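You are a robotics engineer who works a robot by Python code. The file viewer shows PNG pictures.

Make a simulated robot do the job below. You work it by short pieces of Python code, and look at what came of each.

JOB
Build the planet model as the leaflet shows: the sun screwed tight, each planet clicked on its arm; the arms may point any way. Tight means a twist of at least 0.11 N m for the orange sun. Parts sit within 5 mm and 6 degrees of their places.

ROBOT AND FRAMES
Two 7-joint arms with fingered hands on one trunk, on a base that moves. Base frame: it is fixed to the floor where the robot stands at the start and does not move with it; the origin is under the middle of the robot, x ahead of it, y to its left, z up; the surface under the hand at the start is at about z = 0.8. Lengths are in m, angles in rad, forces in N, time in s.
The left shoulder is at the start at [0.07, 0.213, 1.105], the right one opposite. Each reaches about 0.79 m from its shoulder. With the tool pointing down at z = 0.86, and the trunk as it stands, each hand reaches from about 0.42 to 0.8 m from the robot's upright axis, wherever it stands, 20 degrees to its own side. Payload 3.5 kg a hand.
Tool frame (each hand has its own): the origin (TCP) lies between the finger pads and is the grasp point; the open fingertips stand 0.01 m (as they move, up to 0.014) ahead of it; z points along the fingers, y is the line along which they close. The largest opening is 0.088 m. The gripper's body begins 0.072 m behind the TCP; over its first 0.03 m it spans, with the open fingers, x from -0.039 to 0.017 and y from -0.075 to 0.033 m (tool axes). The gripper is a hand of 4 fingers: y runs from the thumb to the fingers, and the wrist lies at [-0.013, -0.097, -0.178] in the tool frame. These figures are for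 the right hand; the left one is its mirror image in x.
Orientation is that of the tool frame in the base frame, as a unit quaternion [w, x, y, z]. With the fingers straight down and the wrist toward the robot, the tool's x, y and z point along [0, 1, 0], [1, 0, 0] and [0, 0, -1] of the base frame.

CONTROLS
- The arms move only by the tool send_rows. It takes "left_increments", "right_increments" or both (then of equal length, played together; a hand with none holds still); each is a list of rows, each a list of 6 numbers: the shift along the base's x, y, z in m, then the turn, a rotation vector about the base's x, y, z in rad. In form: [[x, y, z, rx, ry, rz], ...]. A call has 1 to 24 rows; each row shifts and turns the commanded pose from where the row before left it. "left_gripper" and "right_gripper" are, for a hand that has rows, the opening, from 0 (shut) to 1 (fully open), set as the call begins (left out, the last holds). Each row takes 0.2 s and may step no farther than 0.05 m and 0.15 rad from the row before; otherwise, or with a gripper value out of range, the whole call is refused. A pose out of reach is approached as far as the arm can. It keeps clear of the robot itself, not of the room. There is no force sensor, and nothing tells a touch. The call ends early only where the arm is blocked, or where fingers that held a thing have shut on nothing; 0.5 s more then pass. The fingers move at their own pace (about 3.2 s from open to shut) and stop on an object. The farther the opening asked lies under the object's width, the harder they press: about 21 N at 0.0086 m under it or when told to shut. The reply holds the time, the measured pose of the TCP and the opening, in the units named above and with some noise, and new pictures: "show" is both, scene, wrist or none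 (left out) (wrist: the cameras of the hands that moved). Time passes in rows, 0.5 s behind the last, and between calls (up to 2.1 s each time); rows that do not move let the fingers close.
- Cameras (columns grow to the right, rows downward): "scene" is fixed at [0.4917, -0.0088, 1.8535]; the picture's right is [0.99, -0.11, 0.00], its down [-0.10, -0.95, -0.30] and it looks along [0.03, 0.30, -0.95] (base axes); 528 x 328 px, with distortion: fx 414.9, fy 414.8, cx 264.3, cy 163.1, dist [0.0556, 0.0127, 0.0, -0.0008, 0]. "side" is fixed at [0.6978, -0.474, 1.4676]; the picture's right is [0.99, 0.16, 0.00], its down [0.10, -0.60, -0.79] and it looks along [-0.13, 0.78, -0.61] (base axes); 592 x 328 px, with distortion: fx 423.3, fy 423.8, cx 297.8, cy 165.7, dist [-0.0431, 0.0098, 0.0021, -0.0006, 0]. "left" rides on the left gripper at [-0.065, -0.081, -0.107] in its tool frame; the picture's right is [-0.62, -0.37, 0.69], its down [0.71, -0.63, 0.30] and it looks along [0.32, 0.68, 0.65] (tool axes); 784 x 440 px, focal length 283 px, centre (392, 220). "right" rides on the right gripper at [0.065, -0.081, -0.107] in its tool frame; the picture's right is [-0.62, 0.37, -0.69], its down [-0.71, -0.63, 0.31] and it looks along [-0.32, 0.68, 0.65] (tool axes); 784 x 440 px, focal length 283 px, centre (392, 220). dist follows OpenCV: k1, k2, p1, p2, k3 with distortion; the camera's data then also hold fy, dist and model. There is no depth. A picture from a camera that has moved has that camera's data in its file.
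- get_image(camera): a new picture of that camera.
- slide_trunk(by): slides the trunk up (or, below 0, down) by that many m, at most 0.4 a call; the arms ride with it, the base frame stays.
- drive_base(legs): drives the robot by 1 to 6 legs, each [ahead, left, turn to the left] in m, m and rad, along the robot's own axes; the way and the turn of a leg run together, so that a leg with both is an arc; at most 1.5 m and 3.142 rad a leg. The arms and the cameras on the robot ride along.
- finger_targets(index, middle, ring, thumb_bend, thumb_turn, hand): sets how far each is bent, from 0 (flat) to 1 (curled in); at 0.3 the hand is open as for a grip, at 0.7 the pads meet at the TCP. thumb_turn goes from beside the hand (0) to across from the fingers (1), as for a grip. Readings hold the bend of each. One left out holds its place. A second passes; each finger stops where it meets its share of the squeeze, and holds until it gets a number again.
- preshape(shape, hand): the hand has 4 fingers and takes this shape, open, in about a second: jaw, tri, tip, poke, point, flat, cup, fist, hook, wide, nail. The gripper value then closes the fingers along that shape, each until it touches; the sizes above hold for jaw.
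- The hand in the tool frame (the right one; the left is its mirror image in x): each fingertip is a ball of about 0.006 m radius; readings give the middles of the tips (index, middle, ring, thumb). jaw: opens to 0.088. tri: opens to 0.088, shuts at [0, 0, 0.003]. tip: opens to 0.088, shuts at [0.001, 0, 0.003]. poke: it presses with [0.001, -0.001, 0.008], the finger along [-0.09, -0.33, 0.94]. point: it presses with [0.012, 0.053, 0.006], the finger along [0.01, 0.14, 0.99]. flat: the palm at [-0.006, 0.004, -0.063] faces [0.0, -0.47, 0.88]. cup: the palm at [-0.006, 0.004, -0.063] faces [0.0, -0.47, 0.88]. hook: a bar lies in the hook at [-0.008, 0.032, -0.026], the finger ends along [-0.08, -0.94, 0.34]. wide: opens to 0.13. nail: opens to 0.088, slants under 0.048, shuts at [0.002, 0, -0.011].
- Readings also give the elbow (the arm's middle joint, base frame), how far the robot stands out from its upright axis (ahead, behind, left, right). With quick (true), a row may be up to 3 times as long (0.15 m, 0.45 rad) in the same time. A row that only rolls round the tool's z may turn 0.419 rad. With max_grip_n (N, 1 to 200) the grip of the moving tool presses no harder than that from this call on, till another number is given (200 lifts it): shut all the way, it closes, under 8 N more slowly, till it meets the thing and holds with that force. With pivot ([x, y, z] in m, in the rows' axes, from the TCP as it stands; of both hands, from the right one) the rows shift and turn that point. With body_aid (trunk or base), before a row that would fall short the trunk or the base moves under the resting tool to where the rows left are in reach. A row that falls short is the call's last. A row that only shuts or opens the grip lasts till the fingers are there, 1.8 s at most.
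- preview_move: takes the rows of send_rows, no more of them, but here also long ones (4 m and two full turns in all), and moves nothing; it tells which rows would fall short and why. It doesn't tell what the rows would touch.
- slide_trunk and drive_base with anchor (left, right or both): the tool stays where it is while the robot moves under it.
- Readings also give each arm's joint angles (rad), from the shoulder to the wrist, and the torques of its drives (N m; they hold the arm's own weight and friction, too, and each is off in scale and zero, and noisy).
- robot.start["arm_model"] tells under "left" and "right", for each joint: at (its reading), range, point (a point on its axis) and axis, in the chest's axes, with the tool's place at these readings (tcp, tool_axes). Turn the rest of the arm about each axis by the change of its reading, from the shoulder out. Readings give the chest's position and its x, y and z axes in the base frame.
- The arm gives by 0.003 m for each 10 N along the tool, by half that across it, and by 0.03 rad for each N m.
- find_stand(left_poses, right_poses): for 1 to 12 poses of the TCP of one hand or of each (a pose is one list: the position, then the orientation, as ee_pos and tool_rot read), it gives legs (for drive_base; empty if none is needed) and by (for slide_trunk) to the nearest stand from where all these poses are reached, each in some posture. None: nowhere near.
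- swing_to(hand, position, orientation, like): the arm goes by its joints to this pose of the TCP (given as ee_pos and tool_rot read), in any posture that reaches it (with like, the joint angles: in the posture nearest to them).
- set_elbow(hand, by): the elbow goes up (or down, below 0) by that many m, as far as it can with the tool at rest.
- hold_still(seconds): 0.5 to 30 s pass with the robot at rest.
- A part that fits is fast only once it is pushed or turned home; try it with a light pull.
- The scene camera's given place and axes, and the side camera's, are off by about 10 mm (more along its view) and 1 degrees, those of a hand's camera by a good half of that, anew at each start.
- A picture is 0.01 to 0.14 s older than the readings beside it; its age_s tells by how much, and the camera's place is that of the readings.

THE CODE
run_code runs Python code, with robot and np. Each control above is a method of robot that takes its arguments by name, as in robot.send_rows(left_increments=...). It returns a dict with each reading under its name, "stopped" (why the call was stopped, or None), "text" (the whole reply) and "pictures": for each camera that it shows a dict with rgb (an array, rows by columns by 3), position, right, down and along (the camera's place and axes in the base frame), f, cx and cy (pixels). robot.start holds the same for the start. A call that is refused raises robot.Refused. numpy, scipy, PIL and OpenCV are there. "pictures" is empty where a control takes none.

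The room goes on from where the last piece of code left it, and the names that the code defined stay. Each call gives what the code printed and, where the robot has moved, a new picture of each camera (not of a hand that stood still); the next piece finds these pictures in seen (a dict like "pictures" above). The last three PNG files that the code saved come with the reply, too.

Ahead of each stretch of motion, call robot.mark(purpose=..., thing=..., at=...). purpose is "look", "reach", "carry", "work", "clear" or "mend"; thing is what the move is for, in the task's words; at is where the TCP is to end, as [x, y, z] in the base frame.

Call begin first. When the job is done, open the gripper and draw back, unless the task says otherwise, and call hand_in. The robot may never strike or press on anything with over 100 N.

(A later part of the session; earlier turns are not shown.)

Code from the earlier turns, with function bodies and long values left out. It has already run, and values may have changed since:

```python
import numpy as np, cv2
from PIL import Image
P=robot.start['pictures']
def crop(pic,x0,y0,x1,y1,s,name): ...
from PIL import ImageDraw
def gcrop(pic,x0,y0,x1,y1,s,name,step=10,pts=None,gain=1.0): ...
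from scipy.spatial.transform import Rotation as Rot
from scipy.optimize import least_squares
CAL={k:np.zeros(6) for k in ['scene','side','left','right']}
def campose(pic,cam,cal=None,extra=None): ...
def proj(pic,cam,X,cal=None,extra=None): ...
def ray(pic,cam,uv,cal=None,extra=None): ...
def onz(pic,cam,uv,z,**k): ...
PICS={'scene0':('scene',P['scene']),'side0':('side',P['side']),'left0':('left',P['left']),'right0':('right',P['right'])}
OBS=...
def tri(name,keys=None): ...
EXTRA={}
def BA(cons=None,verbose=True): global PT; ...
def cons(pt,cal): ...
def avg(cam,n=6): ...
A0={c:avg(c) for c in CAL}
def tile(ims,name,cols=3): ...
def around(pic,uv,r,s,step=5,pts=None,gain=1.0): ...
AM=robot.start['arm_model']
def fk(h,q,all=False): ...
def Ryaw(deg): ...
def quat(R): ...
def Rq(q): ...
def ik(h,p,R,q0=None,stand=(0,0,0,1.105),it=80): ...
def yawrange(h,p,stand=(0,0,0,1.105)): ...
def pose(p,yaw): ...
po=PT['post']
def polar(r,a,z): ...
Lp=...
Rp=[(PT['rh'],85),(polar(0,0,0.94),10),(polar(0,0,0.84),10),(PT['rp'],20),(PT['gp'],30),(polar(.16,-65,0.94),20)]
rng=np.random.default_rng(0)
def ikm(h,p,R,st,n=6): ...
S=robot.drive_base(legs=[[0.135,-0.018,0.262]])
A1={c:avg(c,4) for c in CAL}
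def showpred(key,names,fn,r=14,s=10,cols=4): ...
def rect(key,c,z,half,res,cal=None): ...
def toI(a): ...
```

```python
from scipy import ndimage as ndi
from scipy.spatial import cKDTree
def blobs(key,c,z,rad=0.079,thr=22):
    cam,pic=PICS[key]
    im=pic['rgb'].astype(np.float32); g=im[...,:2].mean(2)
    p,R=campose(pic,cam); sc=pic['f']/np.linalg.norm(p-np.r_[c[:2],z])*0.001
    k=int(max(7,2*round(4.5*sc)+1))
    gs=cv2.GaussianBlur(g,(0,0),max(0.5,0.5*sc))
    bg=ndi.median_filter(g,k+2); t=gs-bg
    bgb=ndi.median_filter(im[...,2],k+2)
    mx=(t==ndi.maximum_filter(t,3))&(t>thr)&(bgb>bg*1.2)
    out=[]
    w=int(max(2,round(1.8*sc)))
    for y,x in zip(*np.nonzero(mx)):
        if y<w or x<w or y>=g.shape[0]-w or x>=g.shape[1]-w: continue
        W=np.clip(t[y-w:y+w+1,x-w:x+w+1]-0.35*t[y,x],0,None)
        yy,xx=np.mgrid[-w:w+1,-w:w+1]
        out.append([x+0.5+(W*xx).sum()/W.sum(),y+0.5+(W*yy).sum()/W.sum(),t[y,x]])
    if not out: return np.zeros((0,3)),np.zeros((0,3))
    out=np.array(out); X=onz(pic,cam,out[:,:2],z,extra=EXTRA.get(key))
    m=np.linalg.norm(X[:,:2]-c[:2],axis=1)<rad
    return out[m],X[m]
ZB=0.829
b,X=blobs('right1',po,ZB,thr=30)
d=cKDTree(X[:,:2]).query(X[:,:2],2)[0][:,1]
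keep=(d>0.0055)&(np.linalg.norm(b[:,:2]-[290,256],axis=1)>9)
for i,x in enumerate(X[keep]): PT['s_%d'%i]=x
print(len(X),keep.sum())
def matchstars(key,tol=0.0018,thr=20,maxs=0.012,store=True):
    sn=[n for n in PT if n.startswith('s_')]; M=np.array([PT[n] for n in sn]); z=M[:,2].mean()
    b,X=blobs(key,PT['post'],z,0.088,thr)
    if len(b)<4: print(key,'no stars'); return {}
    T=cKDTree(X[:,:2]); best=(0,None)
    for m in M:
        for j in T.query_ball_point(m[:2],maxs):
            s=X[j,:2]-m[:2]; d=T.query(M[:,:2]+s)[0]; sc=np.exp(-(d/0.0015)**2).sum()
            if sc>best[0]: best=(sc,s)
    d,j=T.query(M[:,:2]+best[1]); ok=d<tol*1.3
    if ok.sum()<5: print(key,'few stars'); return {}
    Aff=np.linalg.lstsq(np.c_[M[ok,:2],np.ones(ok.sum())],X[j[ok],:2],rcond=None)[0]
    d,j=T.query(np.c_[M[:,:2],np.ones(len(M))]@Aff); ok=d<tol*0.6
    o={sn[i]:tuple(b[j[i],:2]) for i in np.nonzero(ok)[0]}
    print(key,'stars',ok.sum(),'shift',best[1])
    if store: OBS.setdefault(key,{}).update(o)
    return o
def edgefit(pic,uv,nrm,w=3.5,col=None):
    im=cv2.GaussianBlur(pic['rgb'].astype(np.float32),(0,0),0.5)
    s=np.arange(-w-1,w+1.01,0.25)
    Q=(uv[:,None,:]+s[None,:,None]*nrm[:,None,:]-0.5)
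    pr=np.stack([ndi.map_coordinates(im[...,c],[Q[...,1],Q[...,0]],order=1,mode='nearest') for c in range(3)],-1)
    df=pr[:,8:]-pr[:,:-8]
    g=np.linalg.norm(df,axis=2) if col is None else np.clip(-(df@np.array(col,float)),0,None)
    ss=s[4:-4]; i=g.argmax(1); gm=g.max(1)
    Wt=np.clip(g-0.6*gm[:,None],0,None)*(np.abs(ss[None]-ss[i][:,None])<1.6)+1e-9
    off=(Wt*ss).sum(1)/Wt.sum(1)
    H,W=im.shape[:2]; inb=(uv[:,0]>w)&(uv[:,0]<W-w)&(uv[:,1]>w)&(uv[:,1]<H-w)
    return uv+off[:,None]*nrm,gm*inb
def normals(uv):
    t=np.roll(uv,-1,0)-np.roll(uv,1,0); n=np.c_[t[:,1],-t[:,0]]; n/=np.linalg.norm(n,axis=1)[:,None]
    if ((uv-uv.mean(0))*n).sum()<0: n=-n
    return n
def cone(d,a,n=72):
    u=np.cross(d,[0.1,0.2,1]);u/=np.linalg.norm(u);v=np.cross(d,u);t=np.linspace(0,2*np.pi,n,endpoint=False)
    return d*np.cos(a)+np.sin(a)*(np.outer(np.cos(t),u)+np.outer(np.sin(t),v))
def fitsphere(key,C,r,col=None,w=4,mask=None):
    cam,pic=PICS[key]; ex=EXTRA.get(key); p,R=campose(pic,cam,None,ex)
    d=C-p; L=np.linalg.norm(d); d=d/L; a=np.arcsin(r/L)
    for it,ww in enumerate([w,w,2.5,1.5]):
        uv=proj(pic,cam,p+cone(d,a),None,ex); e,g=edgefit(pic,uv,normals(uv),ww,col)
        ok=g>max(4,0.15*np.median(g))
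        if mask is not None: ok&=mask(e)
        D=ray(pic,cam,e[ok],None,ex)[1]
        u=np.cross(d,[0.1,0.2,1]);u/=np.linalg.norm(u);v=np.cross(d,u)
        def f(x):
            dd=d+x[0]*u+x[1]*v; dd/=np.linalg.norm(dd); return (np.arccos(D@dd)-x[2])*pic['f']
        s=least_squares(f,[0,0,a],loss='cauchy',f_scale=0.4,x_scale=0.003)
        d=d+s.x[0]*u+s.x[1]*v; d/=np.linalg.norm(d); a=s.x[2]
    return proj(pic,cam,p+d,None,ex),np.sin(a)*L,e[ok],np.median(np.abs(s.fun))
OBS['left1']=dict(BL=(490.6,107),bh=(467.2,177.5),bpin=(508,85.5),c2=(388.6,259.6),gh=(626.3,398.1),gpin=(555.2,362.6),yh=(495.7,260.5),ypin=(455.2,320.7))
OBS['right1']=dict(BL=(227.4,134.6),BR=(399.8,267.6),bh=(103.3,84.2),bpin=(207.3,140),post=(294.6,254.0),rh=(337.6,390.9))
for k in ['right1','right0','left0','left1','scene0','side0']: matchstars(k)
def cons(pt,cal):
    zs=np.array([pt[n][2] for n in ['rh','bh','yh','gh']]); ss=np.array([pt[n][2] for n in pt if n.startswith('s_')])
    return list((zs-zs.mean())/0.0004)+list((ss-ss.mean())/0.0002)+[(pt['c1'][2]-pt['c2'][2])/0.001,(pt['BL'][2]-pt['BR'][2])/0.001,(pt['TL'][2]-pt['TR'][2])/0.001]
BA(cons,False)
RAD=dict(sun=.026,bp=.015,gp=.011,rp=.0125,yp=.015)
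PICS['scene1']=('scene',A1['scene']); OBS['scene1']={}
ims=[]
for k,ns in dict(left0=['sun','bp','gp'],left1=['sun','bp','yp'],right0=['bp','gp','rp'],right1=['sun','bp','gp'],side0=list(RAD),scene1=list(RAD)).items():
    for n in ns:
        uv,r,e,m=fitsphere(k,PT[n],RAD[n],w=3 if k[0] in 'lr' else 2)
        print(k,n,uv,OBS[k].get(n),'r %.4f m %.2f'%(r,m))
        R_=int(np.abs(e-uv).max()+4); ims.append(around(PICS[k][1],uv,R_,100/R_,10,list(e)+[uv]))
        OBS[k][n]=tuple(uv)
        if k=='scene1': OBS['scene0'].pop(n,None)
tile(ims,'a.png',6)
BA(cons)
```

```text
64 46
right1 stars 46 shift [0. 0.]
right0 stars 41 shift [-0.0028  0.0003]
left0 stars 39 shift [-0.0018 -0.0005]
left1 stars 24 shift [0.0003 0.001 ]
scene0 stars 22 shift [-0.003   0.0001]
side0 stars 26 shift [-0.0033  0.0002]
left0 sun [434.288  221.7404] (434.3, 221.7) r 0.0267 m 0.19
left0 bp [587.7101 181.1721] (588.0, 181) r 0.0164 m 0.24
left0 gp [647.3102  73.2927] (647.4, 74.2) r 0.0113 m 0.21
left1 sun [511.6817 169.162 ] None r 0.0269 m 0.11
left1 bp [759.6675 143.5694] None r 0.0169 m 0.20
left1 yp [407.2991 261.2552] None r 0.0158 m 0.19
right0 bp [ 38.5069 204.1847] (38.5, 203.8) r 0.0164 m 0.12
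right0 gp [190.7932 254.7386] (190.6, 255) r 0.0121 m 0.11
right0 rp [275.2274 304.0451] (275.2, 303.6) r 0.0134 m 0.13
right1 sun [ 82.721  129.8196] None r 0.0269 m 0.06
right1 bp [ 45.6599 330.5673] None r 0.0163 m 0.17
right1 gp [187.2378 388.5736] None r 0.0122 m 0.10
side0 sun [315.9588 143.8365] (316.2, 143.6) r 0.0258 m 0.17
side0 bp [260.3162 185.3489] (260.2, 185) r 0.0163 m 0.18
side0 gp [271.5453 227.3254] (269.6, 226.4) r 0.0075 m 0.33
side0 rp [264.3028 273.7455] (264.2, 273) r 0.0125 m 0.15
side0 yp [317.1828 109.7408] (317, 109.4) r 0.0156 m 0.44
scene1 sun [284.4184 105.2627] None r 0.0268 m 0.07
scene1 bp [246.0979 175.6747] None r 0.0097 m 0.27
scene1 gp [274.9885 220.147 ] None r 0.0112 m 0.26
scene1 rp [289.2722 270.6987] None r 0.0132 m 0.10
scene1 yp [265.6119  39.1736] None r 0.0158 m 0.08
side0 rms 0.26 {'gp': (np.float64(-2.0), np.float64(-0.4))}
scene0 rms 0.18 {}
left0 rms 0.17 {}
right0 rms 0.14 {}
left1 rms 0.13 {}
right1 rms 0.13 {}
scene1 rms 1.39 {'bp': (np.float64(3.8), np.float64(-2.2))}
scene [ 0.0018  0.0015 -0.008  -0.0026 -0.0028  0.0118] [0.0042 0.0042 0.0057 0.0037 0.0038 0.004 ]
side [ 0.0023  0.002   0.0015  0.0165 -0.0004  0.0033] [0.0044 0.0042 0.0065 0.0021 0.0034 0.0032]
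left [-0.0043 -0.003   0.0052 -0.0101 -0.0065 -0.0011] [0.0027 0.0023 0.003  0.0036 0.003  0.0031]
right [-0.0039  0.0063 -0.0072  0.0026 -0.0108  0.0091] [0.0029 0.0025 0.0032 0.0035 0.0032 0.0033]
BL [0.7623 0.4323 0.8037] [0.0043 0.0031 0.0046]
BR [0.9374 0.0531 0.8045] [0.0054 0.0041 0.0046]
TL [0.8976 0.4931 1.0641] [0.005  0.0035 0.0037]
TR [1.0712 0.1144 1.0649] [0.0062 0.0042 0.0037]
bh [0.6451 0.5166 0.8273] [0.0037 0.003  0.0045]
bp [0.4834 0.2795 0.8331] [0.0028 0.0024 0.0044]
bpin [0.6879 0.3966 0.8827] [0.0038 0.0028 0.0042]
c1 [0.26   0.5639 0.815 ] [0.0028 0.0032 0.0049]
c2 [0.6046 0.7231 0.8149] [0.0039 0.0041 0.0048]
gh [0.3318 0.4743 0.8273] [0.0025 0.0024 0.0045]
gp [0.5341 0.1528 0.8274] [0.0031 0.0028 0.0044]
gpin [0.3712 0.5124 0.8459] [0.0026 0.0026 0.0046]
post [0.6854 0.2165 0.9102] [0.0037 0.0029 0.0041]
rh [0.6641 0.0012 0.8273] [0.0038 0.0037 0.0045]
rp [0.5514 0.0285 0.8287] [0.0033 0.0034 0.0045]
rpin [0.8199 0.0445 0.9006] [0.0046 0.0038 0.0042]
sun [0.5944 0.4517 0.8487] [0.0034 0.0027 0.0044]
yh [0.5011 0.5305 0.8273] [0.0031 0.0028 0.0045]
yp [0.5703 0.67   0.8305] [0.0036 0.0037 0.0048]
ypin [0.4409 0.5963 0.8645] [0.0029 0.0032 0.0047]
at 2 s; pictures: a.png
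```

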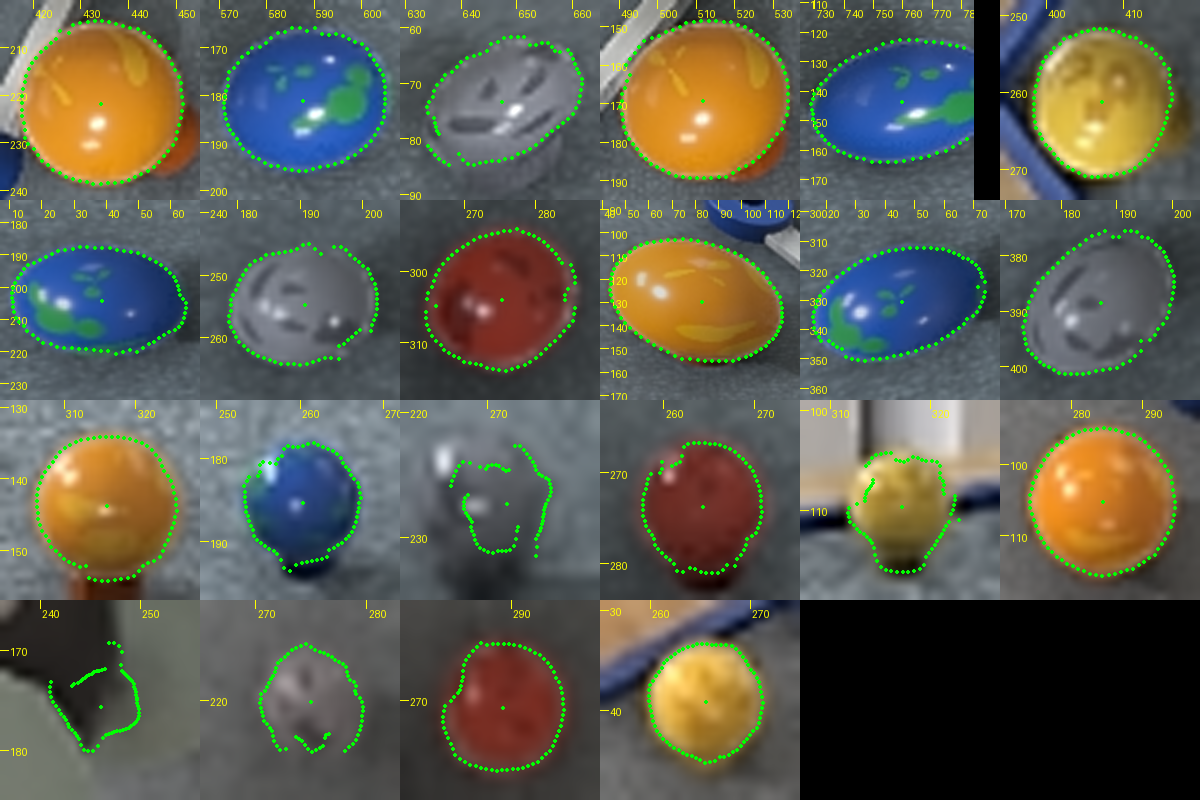

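```python
OBS['side0']['gp']=(269.6,226.7); OBS['scene1'].pop('bp'); OBS['scene0']['bp']=(250,173); OBS['side0']['yp']=(317.05,109.3)
RAD=dict(sun=.0268,bp=.0164,gp=.012,rp=.0133,yp=.0158)
CMD={h:[np.array(S[h+'_ee_pos']),Rq(S[h+'_tool_rot'])] for h in('left','right')}
for h in CMD: CMD[h][1]=Ryaw(14.9)
LOG=[]
def path(h,wps,v=0.04,w=0.13,n=None,nmin=2,blend=True):
    ps=[CMD[h][0]]+[np.array(a[0],float) for a in wps]; Rs=[CMD[h][1]]
    for a in wps: Rs.append(Rs[-1] if a[1] is None else (Ryaw(a[1]) if np.isscalar(a[1]) else a[1]))
    rv=[Rot.from_matrix(Rs[i+1]@Rs[i].T).as_rotvec() for i in range(len(wps))]
    L=np.array([max(np.linalg.norm(ps[i+1]-ps[i])/(wps[i][2] if len(wps[i])>2 else v),np.linalg.norm(rv[i])/w,1e-6) for i in range(len(wps))])
    c=np.r_[0,np.cumsum(L)]
    if n is None: n=max(nmin,int(np.ceil(c[-1]+1)))
    wt=np.ones(n)
    if n>2: wt[0]=wt[-1]=0.5
    s=np.cumsum(wt)/wt.sum()*c[-1]; out=[]
    for t in s:
        i=min(np.searchsorted(c,t,side='left')-1,len(wps)-1); f=(t-c[i])/L[i]
        out.append((ps[i]+f*(ps[i+1]-ps[i]),Rot.from_rotvec(rv[i]*f).as_matrix()@Rs[i]))
    return out
def torows(h,poses):
    p,R=CMD[h]; rows=[]
    for a,b in poses:
        rows.append([float(x) for x in np.r_[a-p,Rot.from_matrix(b@R.T).as_rotvec()]]); p,R=a,b
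    return rows
def rep(h):
    R=Rq(S[h+'_tool_rot']); p=np.array(S[h+'_ee_pos'])
    print(h,'t',S['t'],'pos',p,'err mm',np.round((p-CMD[h][0])*1000,1),'rot err mrad',np.round(Rot.from_matrix(R@CMD[h][1].T).as_rotvec()*1000,1),'open',S[h+'_opening'],'stopped',S['stopped'])
    print('   bend',S[h+'_bend'],'tips',S[h+'_fingertips'],'\n   q',S[h+'_joint angles'],'tau',S[h+'_joint torques'],'elbow',S[h+'_elbow'],'chest z',S['chest position'][2])
def send(pl=None,pr=None,quiet=False,**kw):
    global S
    a={}
    if pl and pr:
        n=max(len(pl),len(pr)); pl=pl+[pl[-1]]*(n-len(pl)); pr=pr+[pr[-1]]*(n-len(pr))
    if pl: a['left_increments']=torows('left',pl)
    if pr: a['right_increments']=torows('right',pr)
    S=robot.send_rows(**a,**kw)
    for h,pp in(('left',pl),('right',pr)):
        if pp: CMD[h]=[pp[-1][0].copy(),pp[-1][1].copy()]
    LOG.append(({h:[c.copy() for c in CMD[h]] for h in CMD},{k:v for k,v in S.items() if k!='pictures'}))
    for h,pp in(('left',pl),('right',pr)):
        if pp and not quiet: rep(h)
    extra=[l for l in S['text'].split('\n') if l.split(':')[0] not in robot.start]
    if extra: print('NOTE',extra)
    return S
def move(h,wps,grip=None,v=0.04,w=0.13,n=None,nmin=2,**kw):
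    pp=path(h,wps,v,w,n,nmin)
    if grip is not None: kw[h+'_gripper']=float(grip)
    return send(pp if h=='left' else None,pp if h=='right' else None,**kw)
def prev(h,wps,**k):
    print(robot.preview_move(**{h+'_increments':torows(h,path(h,wps,**k))})['text'])
def prevlong(h,wps):
    print(robot.preview_move(**{h+'_increments':torows(h,[(np.array(p),Ryaw(y) if np.isscalar(y) else y) for p,y in wps])})['text'])
po=PT['post'].copy()
tgt=np.r_[PT['rh'][:2],0.868]
prevlong('right',[(tgt,92),(tgt-[0,0,.042],92),(tgt+[0,0,.08],92),(np.r_[po[:2],0.945],15),(np.r_[po[:2],0.845],15)])
```

```text
every row is in reach
right fingertips at the last pose, as now bent (base frame): [[0.731, 0.233, 0.844], [0.735, 0.22, 0.843], [0.739, 0.207, 0.846], [0.636, 0.203, 0.845]]
at 2 s; pictures: scene, side
```

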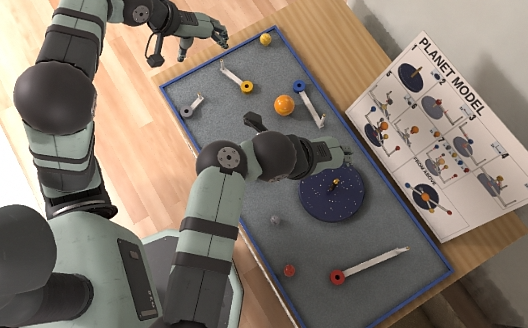

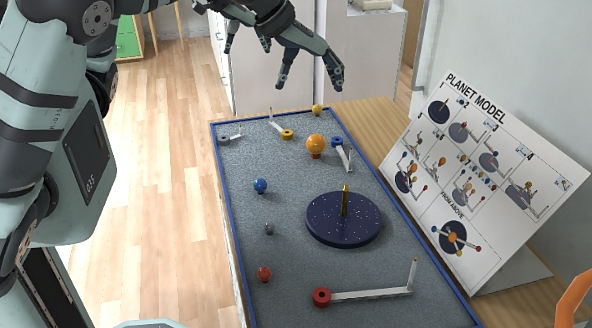

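```python
robot.mark(purpose="reach",thing="red arm",at=[0.664,0.001,0.827])
S=robot.preshape(shape='tri',hand='right'); rep('right')
move('right',[(tgt+[0,0.005,0.04],88),(tgt,92)],grip=0.6,v=0.045)
```

```text
right t 3.0 pos [0.6061 0.1964 1.1414] err mm [ 0.5  0.2 -0.2] rot err mrad [-1.6  1.2  0.9] open 0.0867 stopped None
   bend [0.31, 0.3, 0.92, 0.3, 0.97] tips [[0.0074, 0.0488, 0.0018], [-0.0069, 0.0494, 0.003], [-0.0208, -0.0059, -0.0421], [-0.0003, -0.0507, 0.0008]] 
   q [2.641, -0.195, 1.04, 1.279, 1.087, -0.567, -0.068] tau [10.48, 6.56, 1.32, -4.94, -0.22, 0.38, -0.04] elbow [0.3833, -0.0706, 1.3462] chest z 1.1057
right t 6.5 pos [ 0.6642 -0.0017  0.8685] err mm [ 0.1 -2.9  0.5] rot err mrad [-2.   2.  -2.9] open 0.0533 stopped None
   bend [0.46, 0.46, 0.95, 0.46, 0.99] tips [[0.007, 0.0321, 0.0041], [-0.0081, 0.032, 0.0025], [-0.021, -0.0058, -0.0463], [0.0003, -0.0333, 0.0035]] 
   q [2.117, 0.606, 0.62, 1.698, 0.211, -0.494, -1.614] tau [14.66, -2.69, 5.07, -2.04, -0.88, -0.05, 0.01] elbow [0.5207, -0.2776, 1.2166] chest z 1.1049
NOTE ["right joints allow a turn about the tool's z of: [3.142, -2.443]"]
at 6 s; pictures: scene, right, side
```

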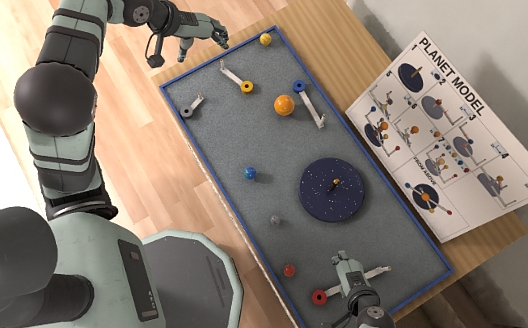

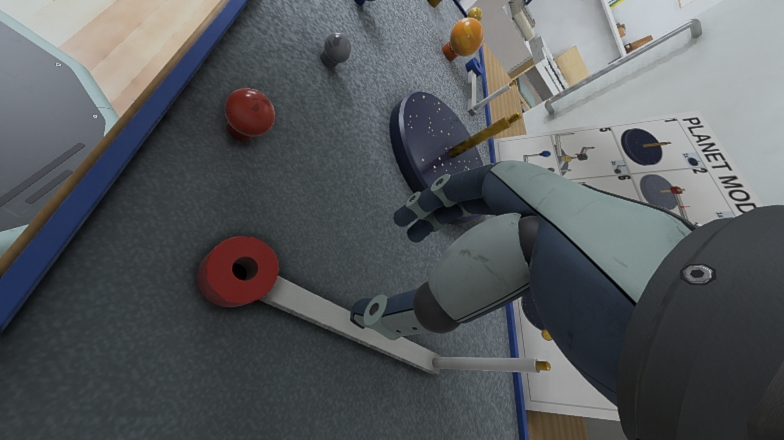

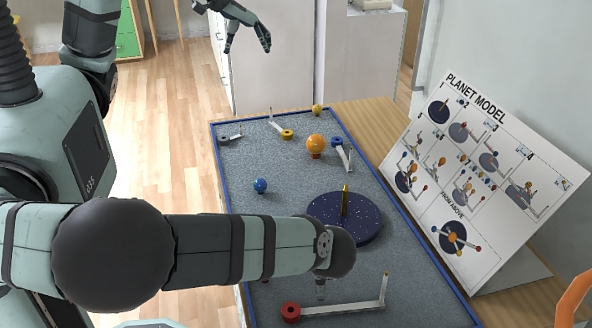

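```python
A2={c:avg(c,4) for c in ['scene','side','right']}
for c in A2: PICS[c+'2']=(c,A2[c])
PT['rh2']=onz(A2['scene'],'scene',(319,297),0.827); PT['rpin2']=onz(A2['scene'],'scene',(389,269),0.9006)
print(PT['rh2'],PT['rpin2'])
showpred('right2',['rh2','rpin2','post','rp','gp','sun','bpin','TL','yp','bh'],'a.png',r=20,s=7)
showpred('side2',['rh2','rpin2','post','sun'],'b.png');showpred('scene2',['rh2','rpin2','post','rp','gp','bp','bh','yh'],'c.png')
```

```text
[ 0.6135 -0.0382  0.827 ] [0.7684 0.0047 0.9006]
at 6 s; pictures: a.png, b.png, c.png
```

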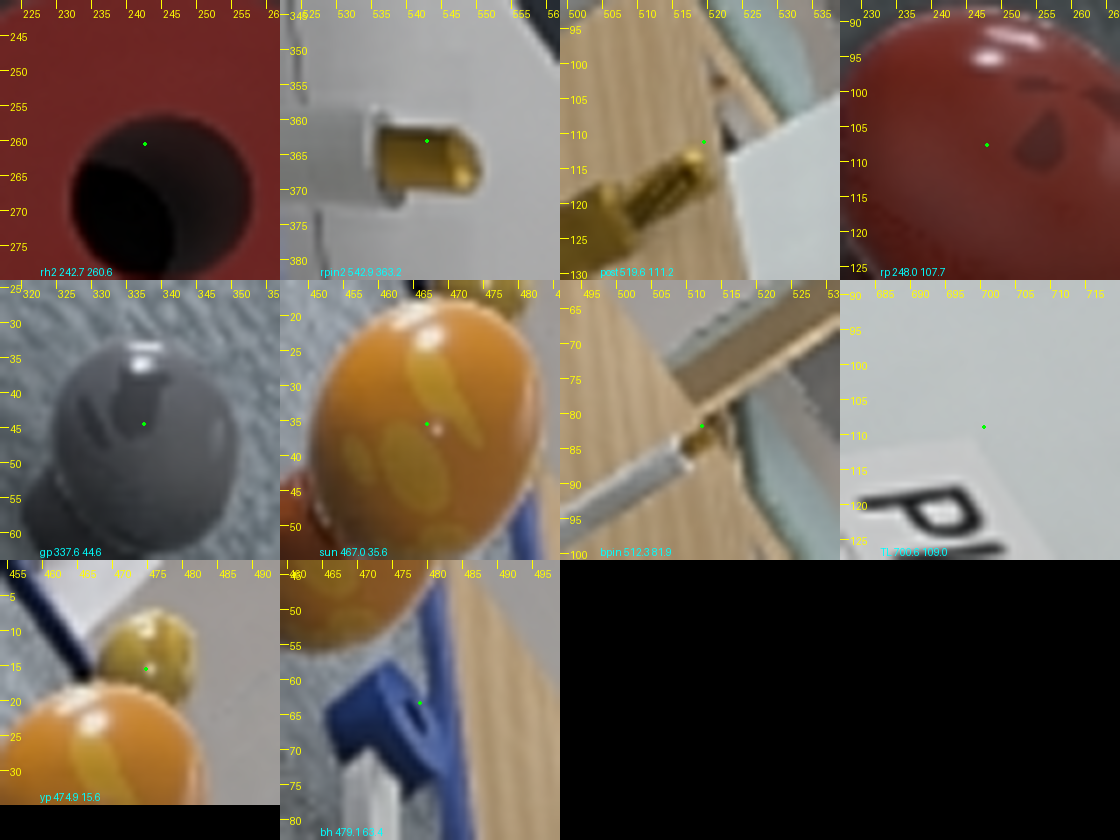

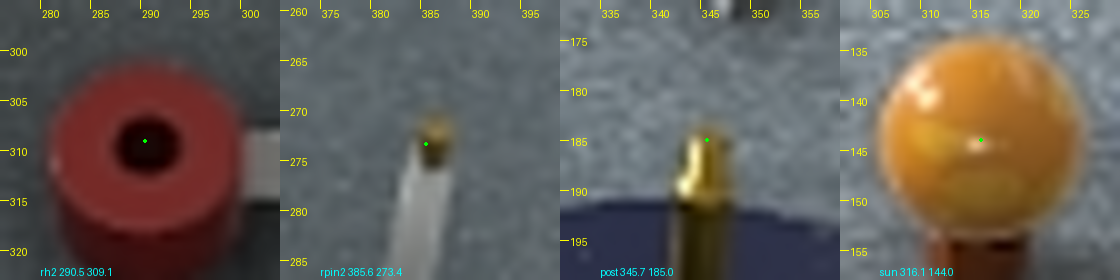

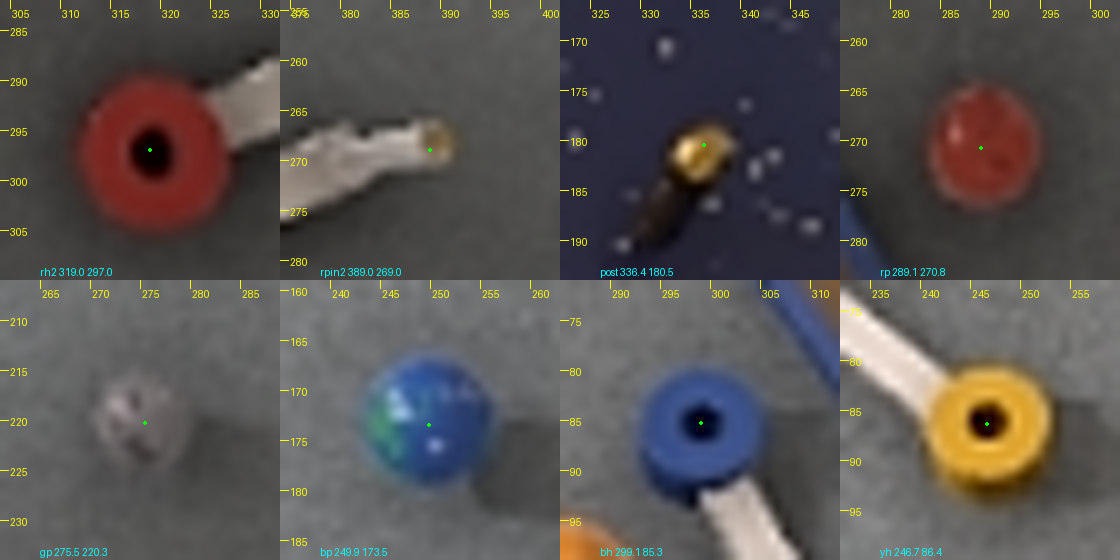

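```python
def circ(C,r,n=72,ax=(0,0,1)):
    ax=np.array(ax,float);ax/=np.linalg.norm(ax);u=np.cross([0,1,0],ax);u/=np.linalg.norm(u);v=np.cross(ax,u);t=np.linspace(0,2*np.pi,n,endpoint=False)
    return C+r*(np.outer(np.cos(t),u)+np.outer(np.sin(t),v))
def fitcircle(key,C,r,col=None,w=4,mask=None):
    cam,pic=PICS[key]; ex=EXTRA.get(key); C=np.array(C,float)
    for ww in [w,w,2,1.5]:
        uv=proj(pic,cam,circ(C,r),None,ex); e,g=edgefit(pic,uv,normals(uv),ww,col)
        ok=g>max(3,0.15*np.median(g))
        if mask is not None: ok&=mask(e)
        X=onz(pic,cam,e[ok],C[2],extra=ex)
        s=least_squares(lambda x:(np.linalg.norm(X[:,:2]-x[:2],axis=1)-x[2])*1000,[C[0],C[1],r],loss='cauchy',f_scale=0.25,x_scale=0.001)
        C[:2]=s.x[:2]; r=s.x[2]
    return proj(pic,cam,C,None,ex),r,e[ok],np.median(np.abs(s.fun)),C
def vis(key,uv,e,sz=190,gain=1.0):
    R_=int(np.abs(e-uv).max()+6); return around(PICS[key][1],uv,R_,sz/R_,10,list(e)+[uv],gain)
OBS['side2']=dict(rh2=(290.7,309.4),rpin2=(386.3,273.5)); OBS['scene2']=dict(rh2=(319.2,297.2),rpin2=(389.7,268.2))
OBS['right2']=dict(rpin2=(544.5,366.1),post=(519.6,114.5),bpin=(512.5,83.5),TL=(699.5,110.8),bh=(478.3,65.2))
ims=[]
uv,r,e,m,C=fitcircle('right2',onz(A2['right'],'right',(245,268),0.827),0.0058); print(uv,r,m,C); OBS['right2']['rh2']=tuple(uv); ims.append(vis('right2',uv,e))
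uv,r,e,m,C=fitcircle('right2',C,0.017,col=[1,-.5,-.5]); print(uv,r,m,C); ims.append(vis('right2',uv,e,gain=1.5))
for n in ['rp','gp','sun']:
    uv,r,e,m=fitsphere('right2',PT[n],RAD[n],w=5); print(n,uv,r,m); OBS['right2'][n]=tuple(uv); ims.append(vis('right2',uv,e))
tile(ims,'a.png')
HUBS=['rh','bh','yh','gh','rh2']
def cons(pt,cal):
    zs=np.array([pt[n][2] for n in HUBS]); ss=np.array([pt[n][2] for n in pt if n.startswith('s_')])
    return list((zs-zs.mean())/0.0003)+list((ss-ss.mean())/0.0002)+[(pt['c1'][2]-pt['c2'][2])/0.001,(pt['BL'][2]-pt['BR'][2])/0.001,(pt['TL'][2]-pt['TR'][2])/0.001]
BA(cons,False); matchstars('right2',tol=0.002); BA(cons)
print('star z',np.mean([PT[n][2] for n in PT if n.startswith('s_')]))
Rt=Rq(S['right_tool_rot']); tips=np.array(S['right_ee_pos'])+np.array(S['right_fingertips'])@Rt.T
gcrop(A2['right'],180,150,480,350,4,'b.png',20,proj(A2['right'],'right',tips),1.5)
```

```text
[245.5485 268.3053] 0.005892270041507142 0.02886429919344907 [ 0.6171 -0.0401  0.827 ]
[245.1419 268.2942] 0.016627702757349254 0.11430865894989685 [ 0.617  -0.0402  0.827 ]
rp [250.8006 112.5092] 0.013160199651937286 0.28652173466231645
gp [337.7063  48.572 ] 0.011459616222258669 0.20284555401074475
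sun [466.256   37.6817] 0.025874277531465546 0.28329258313054617
right2 stars 29 shift [-0.0007 -0.0013]
side0 rms 0.16 {}
scene0 rms 0.19 {}
left0 rms 0.18 {}
right0 rms 0.16 {}
left1 rms 0.14 {}
right1 rms 0.12 {}
scene1 rms 0.19 {}
side2 rms 0.29 {}
scene2 rms 0.17 {}
right2 rms 0.15 {}
scene [ 0.0015  0.0022 -0.0102 -0.0013 -0.0019  0.0095] [0.0035 0.0037 0.0038 0.0034 0.0033 0.0031]
side [ 0.0048  0.0021 -0.0001  0.0164 -0.0016  0.0017] [0.0024 0.003  0.0031 0.0018 0.0029 0.0025]
left [-0.0044 -0.0022  0.0056 -0.0108 -0.0086 -0.0018] [0.0025 0.0017 0.0025 0.0031 0.0025 0.0026]
right [-0.0042  0.005  -0.0073  0.0032 -0.0097  0.0083] [0.0023 0.0014 0.0023 0.0026 0.0022 0.0026]
BL [0.7639 0.4344 0.8025] [0.0015 0.0013 0.0035]
BR [0.9402 0.0541 0.8035] [0.0015 0.0014 0.0035]
TL [0.8992 0.4952 1.0643] [0.0018 0.0016 0.0033]
TR [1.074  0.1159 1.0648] [0.0018 0.0017 0.0034]
bh [0.6462 0.5189 0.8259] [0.0015 0.0014 0.0034]
bp [0.4842 0.2808 0.8319] [0.001  0.0009 0.0034]
bpin [0.6889 0.3983 0.8822] [0.0012 0.001  0.0033]
c1 [0.2595 0.5653 0.8137] [0.0021 0.0026 0.0038]
c2 [0.6052 0.7262 0.8136] [0.0022 0.0024 0.0037]
gh [0.3318 0.4758 0.8259] [0.0016 0.0016 0.0034]
gp [0.5351 0.1537 0.8259] [0.0008 0.0008 0.0033]
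gpin [0.3712 0.5141 0.8446] [0.0016 0.0017 0.0036]
post [0.687  0.2178 0.9094] [0.0009 0.0008 0.0033]
rh [0.666  0.0016 0.8259] [0.0009 0.001  0.0034]
rh2 [ 0.6162 -0.0388  0.8259] [0.0009 0.001  0.0034]
rp [0.5529 0.0292 0.828 ] [0.0009 0.0009 0.0034]
rpin [0.8222 0.0453 0.8997] [0.0012 0.0011 0.0034]
rpin2 [0.7721 0.0062 0.9001] [0.0011 0.001  0.0033]
sun [0.5953 0.4537 0.8474] [0.0013 0.0012 0.0034]
yh [0.5016 0.5325 0.8259] [0.0016 0.0015 0.0034]
yp [0.5703 0.672  0.8306] [0.002  0.0022 0.0037]
ypin [0.441  0.5985 0.8632] [0.0018 0.002  0.0037]
star z 0.8259536653947229
at 6 s; pictures: a.png, b.png
```

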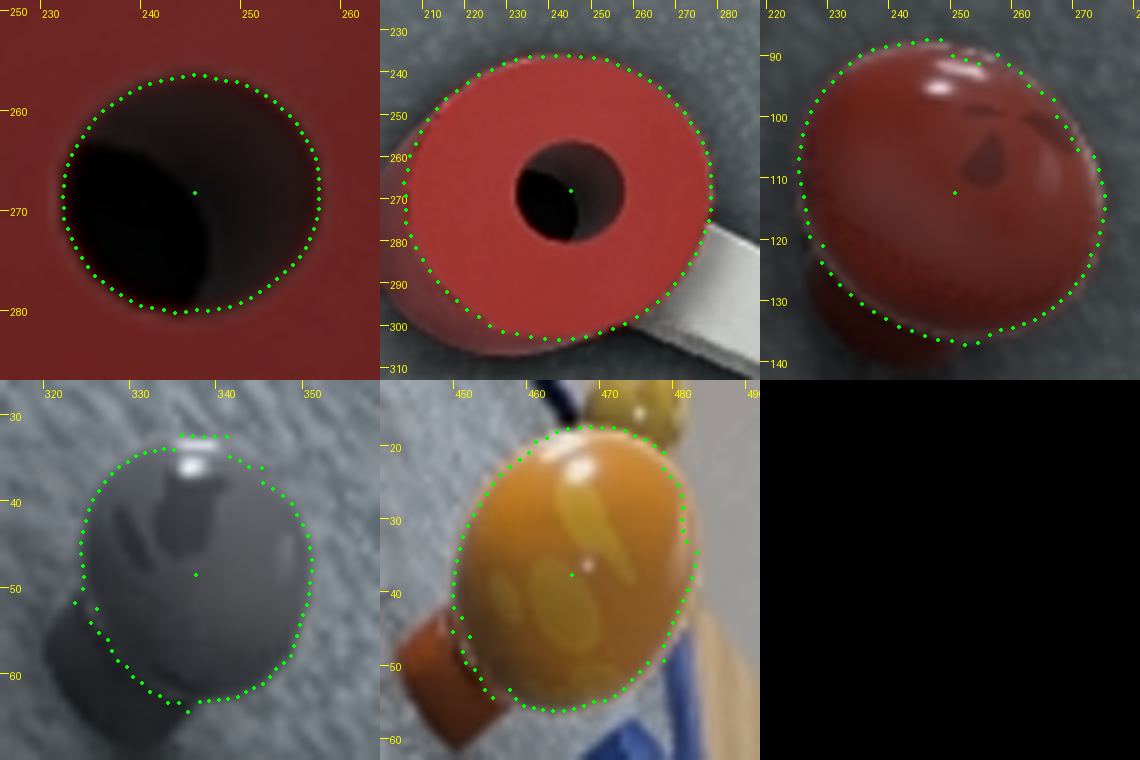

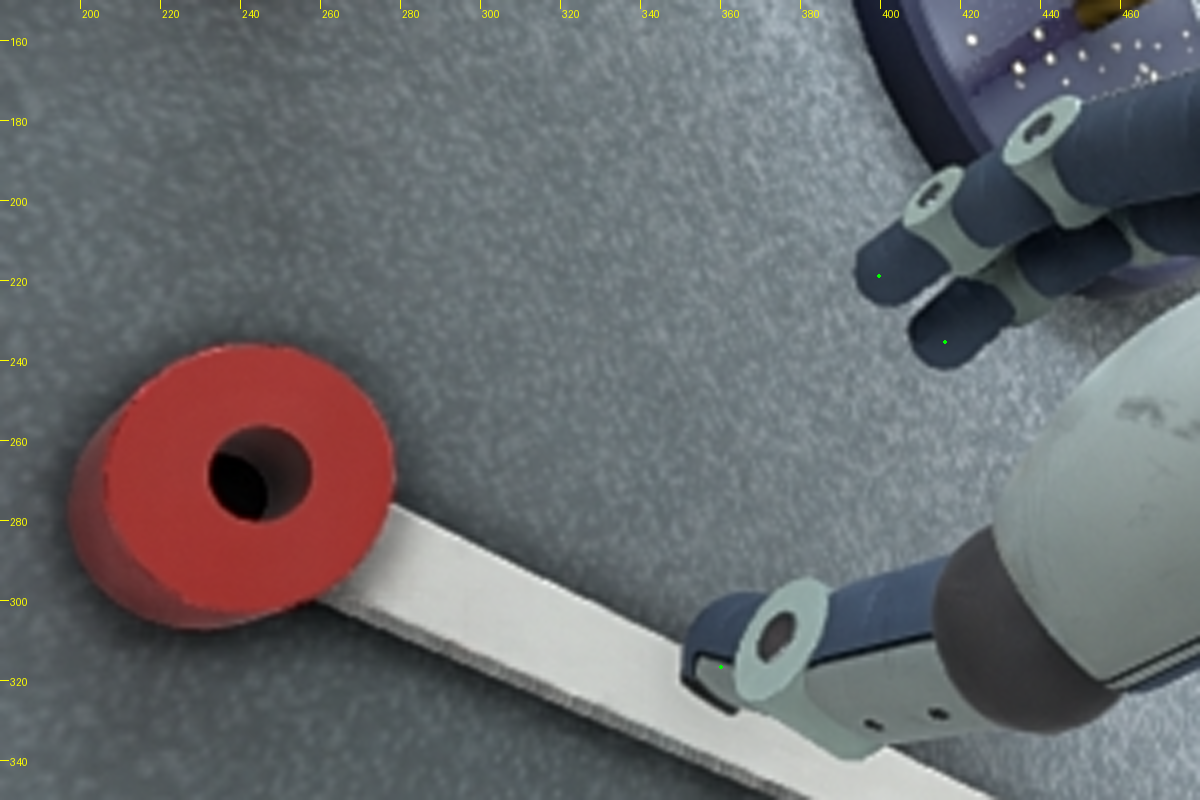

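```python
def toolpt(key_S,h,x): return np.array(key_S[h+'_ee_pos'])+Rq(key_S[h+'_tool_rot'])@np.array(x)
FING=[('right2',tips[0],(402.3,217.5)),('right2',tips[1],(416.7,233))]
cons0=cons
def cons(pt,cal):
    r=cons0(pt,cal)
    for k,X,uv in FING: r+=list((proj(PICS[k][1],PICS[k][0],X,cal[PICS[k][0]])-uv)/1.5)
    return r
BA(cons,False); print(CAL['right'],PT['rh2'],PT['post'],PT['BL'])
h2=PT['rh2']
pts=np.r_[proj(A2['right'],'right',circ(h2-[0,0,0.018],0.0167,36),None,EXTRA['right2'])]
gcrop(A2['right'],180,220,320,330,7,'b.png',20,pts,1.5)
robot.mark(purpose="reach",thing="red arm",at=[float(h2[0]),float(h2[1]),float(h2[2]-0.005)])
move('right',[(h2+[0.004,0.003,0.025],92,0.03),(h2+[0,0,0.014],92,0.015),(h2+[0,0,-0.004],92,0.012)],show='wrist')
```

```text
[-0.0052  0.0059 -0.0066  0.0035 -0.0094  0.0084] [ 0.6163 -0.0392  0.8244] [0.6871 0.2176 0.9079] [0.764  0.4344 0.801 ]
right t 8.0 pos [ 0.6165 -0.0402  0.8213] err mm [ 0.2 -1.   0.9] rot err mrad [-2.   2.  -2.9] open 0.0533 stopped None
   bend [0.46, 0.46, 0.95, 0.46, 0.99] tips [[0.007, 0.0321, 0.0041], [-0.0081, 0.032, 0.0025], [-0.021, -0.0058, -0.0463], [0.0003, -0.0333, 0.0035]] 
   q [2.1, 0.747, 0.538, 1.902, 0.199, -0.33, -1.737] tau [12.53, -3.24, 4.86, -1.13, -1.06, -0.15, -0.04] elbow [0.5081, -0.3186, 1.1963] chest z 1.1052
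NOTE ["right joints allow a turn about the tool's z of: [5.236, -2.094]"]
at 8 s; pictures: scene, right, side, b.png
```

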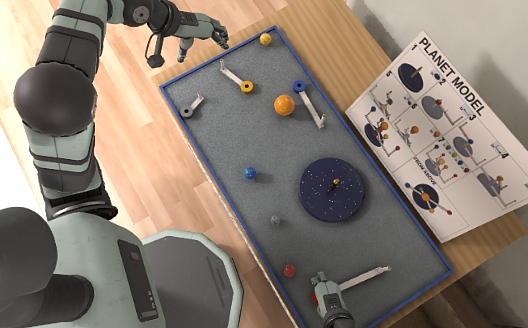

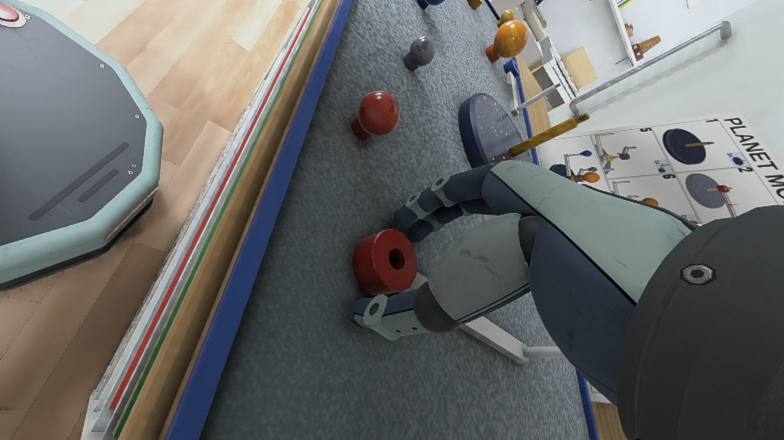

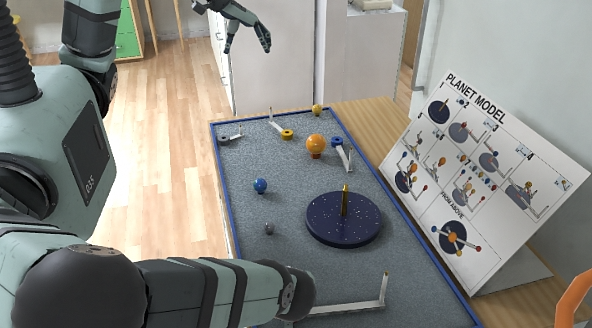

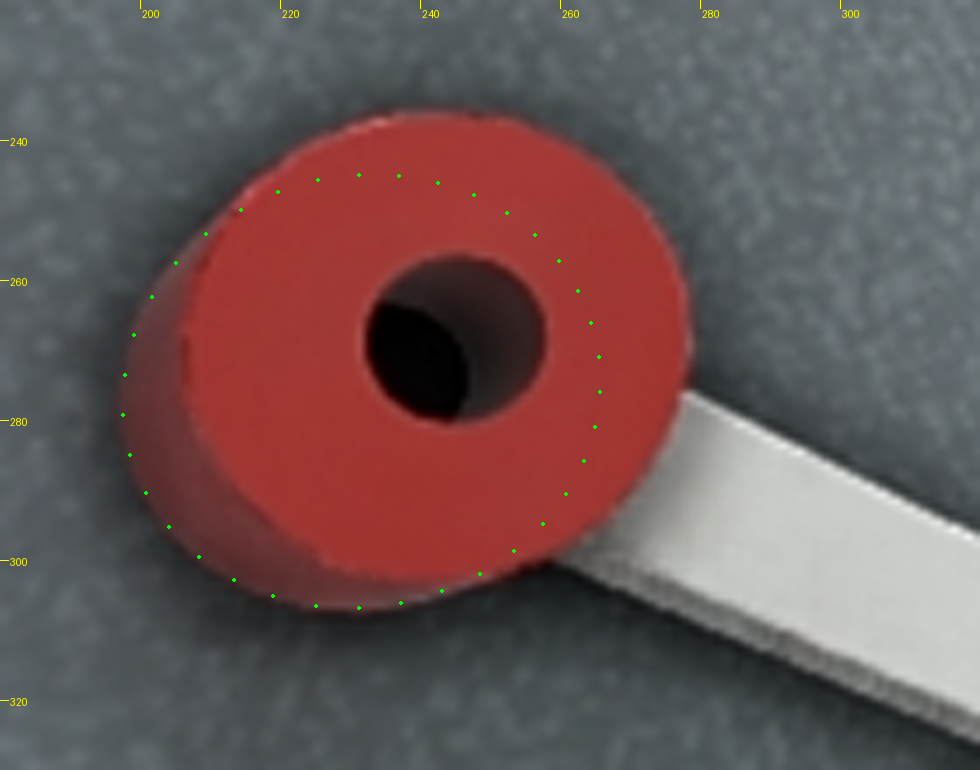

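```python
ST={}
def snap(h,key,n=3):
    pic=avg(h,n); PICS[key]=(h,pic); ST[key]={k:v for k,v in S.items() if k!='pictures'}; ST[key]['cmd']={g:[c.copy() for c in CMD[g]] for g in CMD}
    return pic
def toolpose(key):
    h=PICS[key][0]; p=np.array(ST[key][h+'_ee_pos']); R=Rq(ST[key][h+'_tool_rot'])
    if key in EXTRA:
        c,_=campose(PICS[key][1],h); E=Rot.from_rotvec(EXTRA[key][3:]).as_matrix()
        p=c+EXTRA[key][:3]+E@(p-c); R=E@R
    return p,R
def intool(key,X):
    p,R=toolpose(key); return (np.array(X)-p)@R
snap('right','right3'); OBS['right3']={}
ims=[]
uv,r,e,m,C=fitcircle('right3',PT['rh2'],0.0059,col=[-1,.3,.3]); print(uv,r,m,C,intool('right3',C)); OBS['right3']['rh2']=tuple(uv); ims.append(vis('right3',uv,e,gain=2))
for n in ['rp','gp','sun']:
    uv,r,e,m=fitsphere('right3',PT[n],RAD[n],w=3); print(n,uv,r,m); OBS['right3'][n]=tuple(uv); ims.append(vis('right3',uv,e))
tile(ims,'a.png',4)
showpred('right3',['post','TL'],'b.png')
gcrop(PICS['right3'][1],330,0,620,180,4,'c.png',20,None,1.3)
```

```text
[396.9429 258.9187] 0.005819076487061735 0.04748007672697105 [ 0.6159 -0.0409  0.8244] [ 0.0006 -0.0007 -0.0031]
rp [379.0577 113.9083] 0.012837769431701614 0.34627685664321517
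gp [421.7179  52.3231] 0.011488931290193023 0.20857717503775922
sun [510.2212  39.8855] 0.02611224099017447 0.19901777845627594
at 8 s; pictures: a.png, b.png, c.png
```

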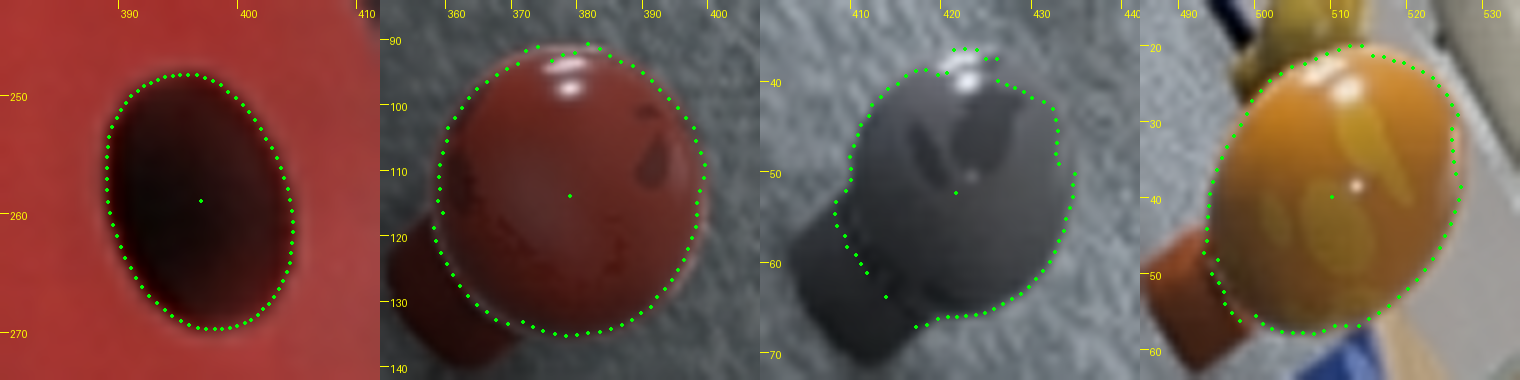

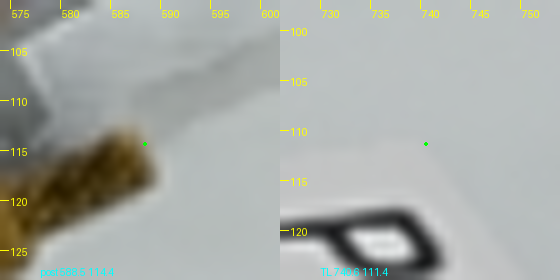

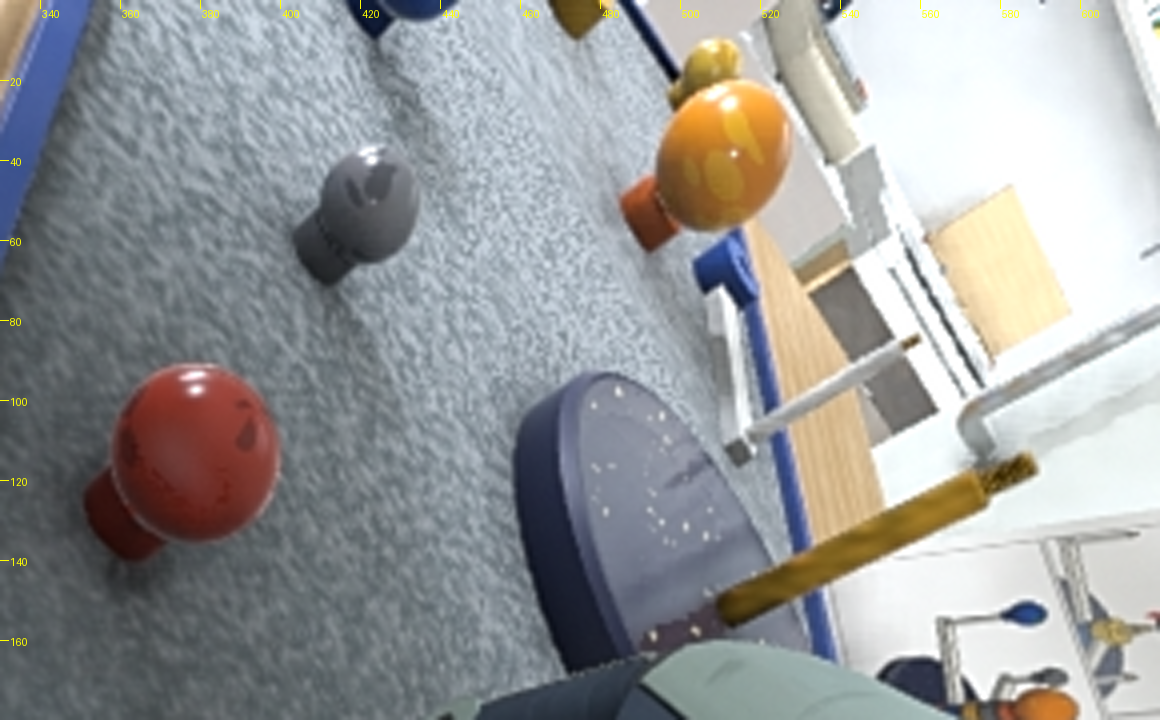

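```python
OBS['right3'].update(post=(588.5,115.1),TL=(739.8,111.0))
move('right',[(CMD['right'][0]+[-0.0004,0,-0.0018],None)],grip=0.0,n=6,max_grip_n=15)
```

```text
right t 10.8 pos [ 0.6167 -0.0415  0.8207] err mm [ 0.8 -2.3  2.1] rot err mrad [ 0.   0.  -0.9] open 0.0259 stopped None
   bend [0.58, 0.61, 1.0, 0.56, 1.0] tips [[0.0076, 0.0193, 0.0028], [-0.0079, 0.0165, 0.0029], [-0.0208, -0.0033, -0.0552], [-0.0007, -0.0213, 0.0022]] 
   q [2.098, 0.749, 0.536, 1.902, 0.195, -0.326, -1.738] tau [11.4, -2.45, 3.88, -0.09, -0.55, -0.23, -0.04] elbow [0.5094, -0.3188, 1.1994] chest z 1.1053
NOTE ["right joints allow a turn about the tool's z of: [5.236, -2.094]"]
at 11 s; pictures: scene, right, side
```

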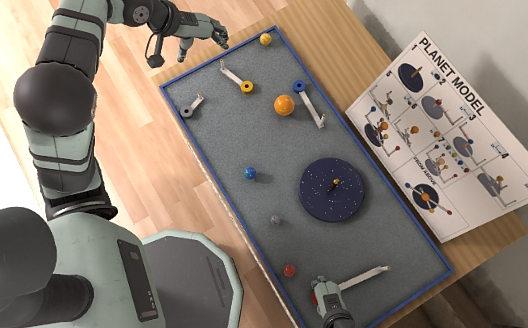

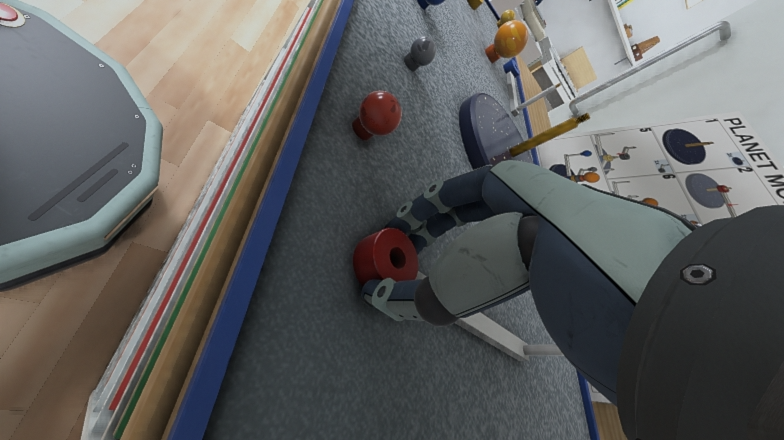

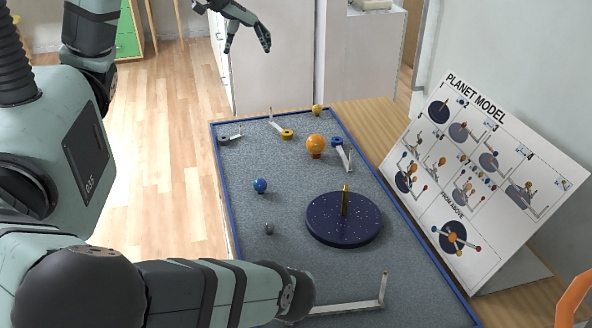

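```python
snap('right','right4')
BA(cons,False); po=PT['post'].copy(); print(po,CAL['right'])
robot.mark(purpose="carry",thing="red arm",at=[float(po[0]),float(po[1]),0.848])
c=CMD['right'][0]
move('right',[(c+[0,0,0.025],92,0.015),(c+[0.008,0.03,0.09],84),(np.r_[po[:2]+[-0.015,-0.06],0.955],30),(np.r_[po[:2],0.950],15,0.03)])
```

```text
[0.6875 0.2177 0.9076] [-0.0051  0.0061 -0.0065  0.004  -0.0098  0.0085]
right t 14.8 pos [0.6848 0.2166 0.9526] err mm [-2.7 -1.1  2.6] rot err mrad [ 3.2 -2.4  2. ] open 0.0257 stopped None
   bend [0.58, 0.6, 1.0, 0.56, 1.0] tips [[0.0076, 0.0193, 0.0028], [-0.0079, 0.0165, 0.0029], [-0.0208, -0.0033, -0.0552], [0.0006, -0.0206, 0.0016]] 
   q [2.159, -0.234, 0.92, 1.223, 0.941, -0.147, -0.047] tau [15.15, 4.74, 2.74, -3.89, -0.19, 0.44, -0.04] elbow [0.4707, -0.0351, 1.2463] chest z 1.1049
NOTE ["right joints allow a turn about the tool's z of: [0.175, -1.745]"]
at 15 s; pictures: scene, right, side
```

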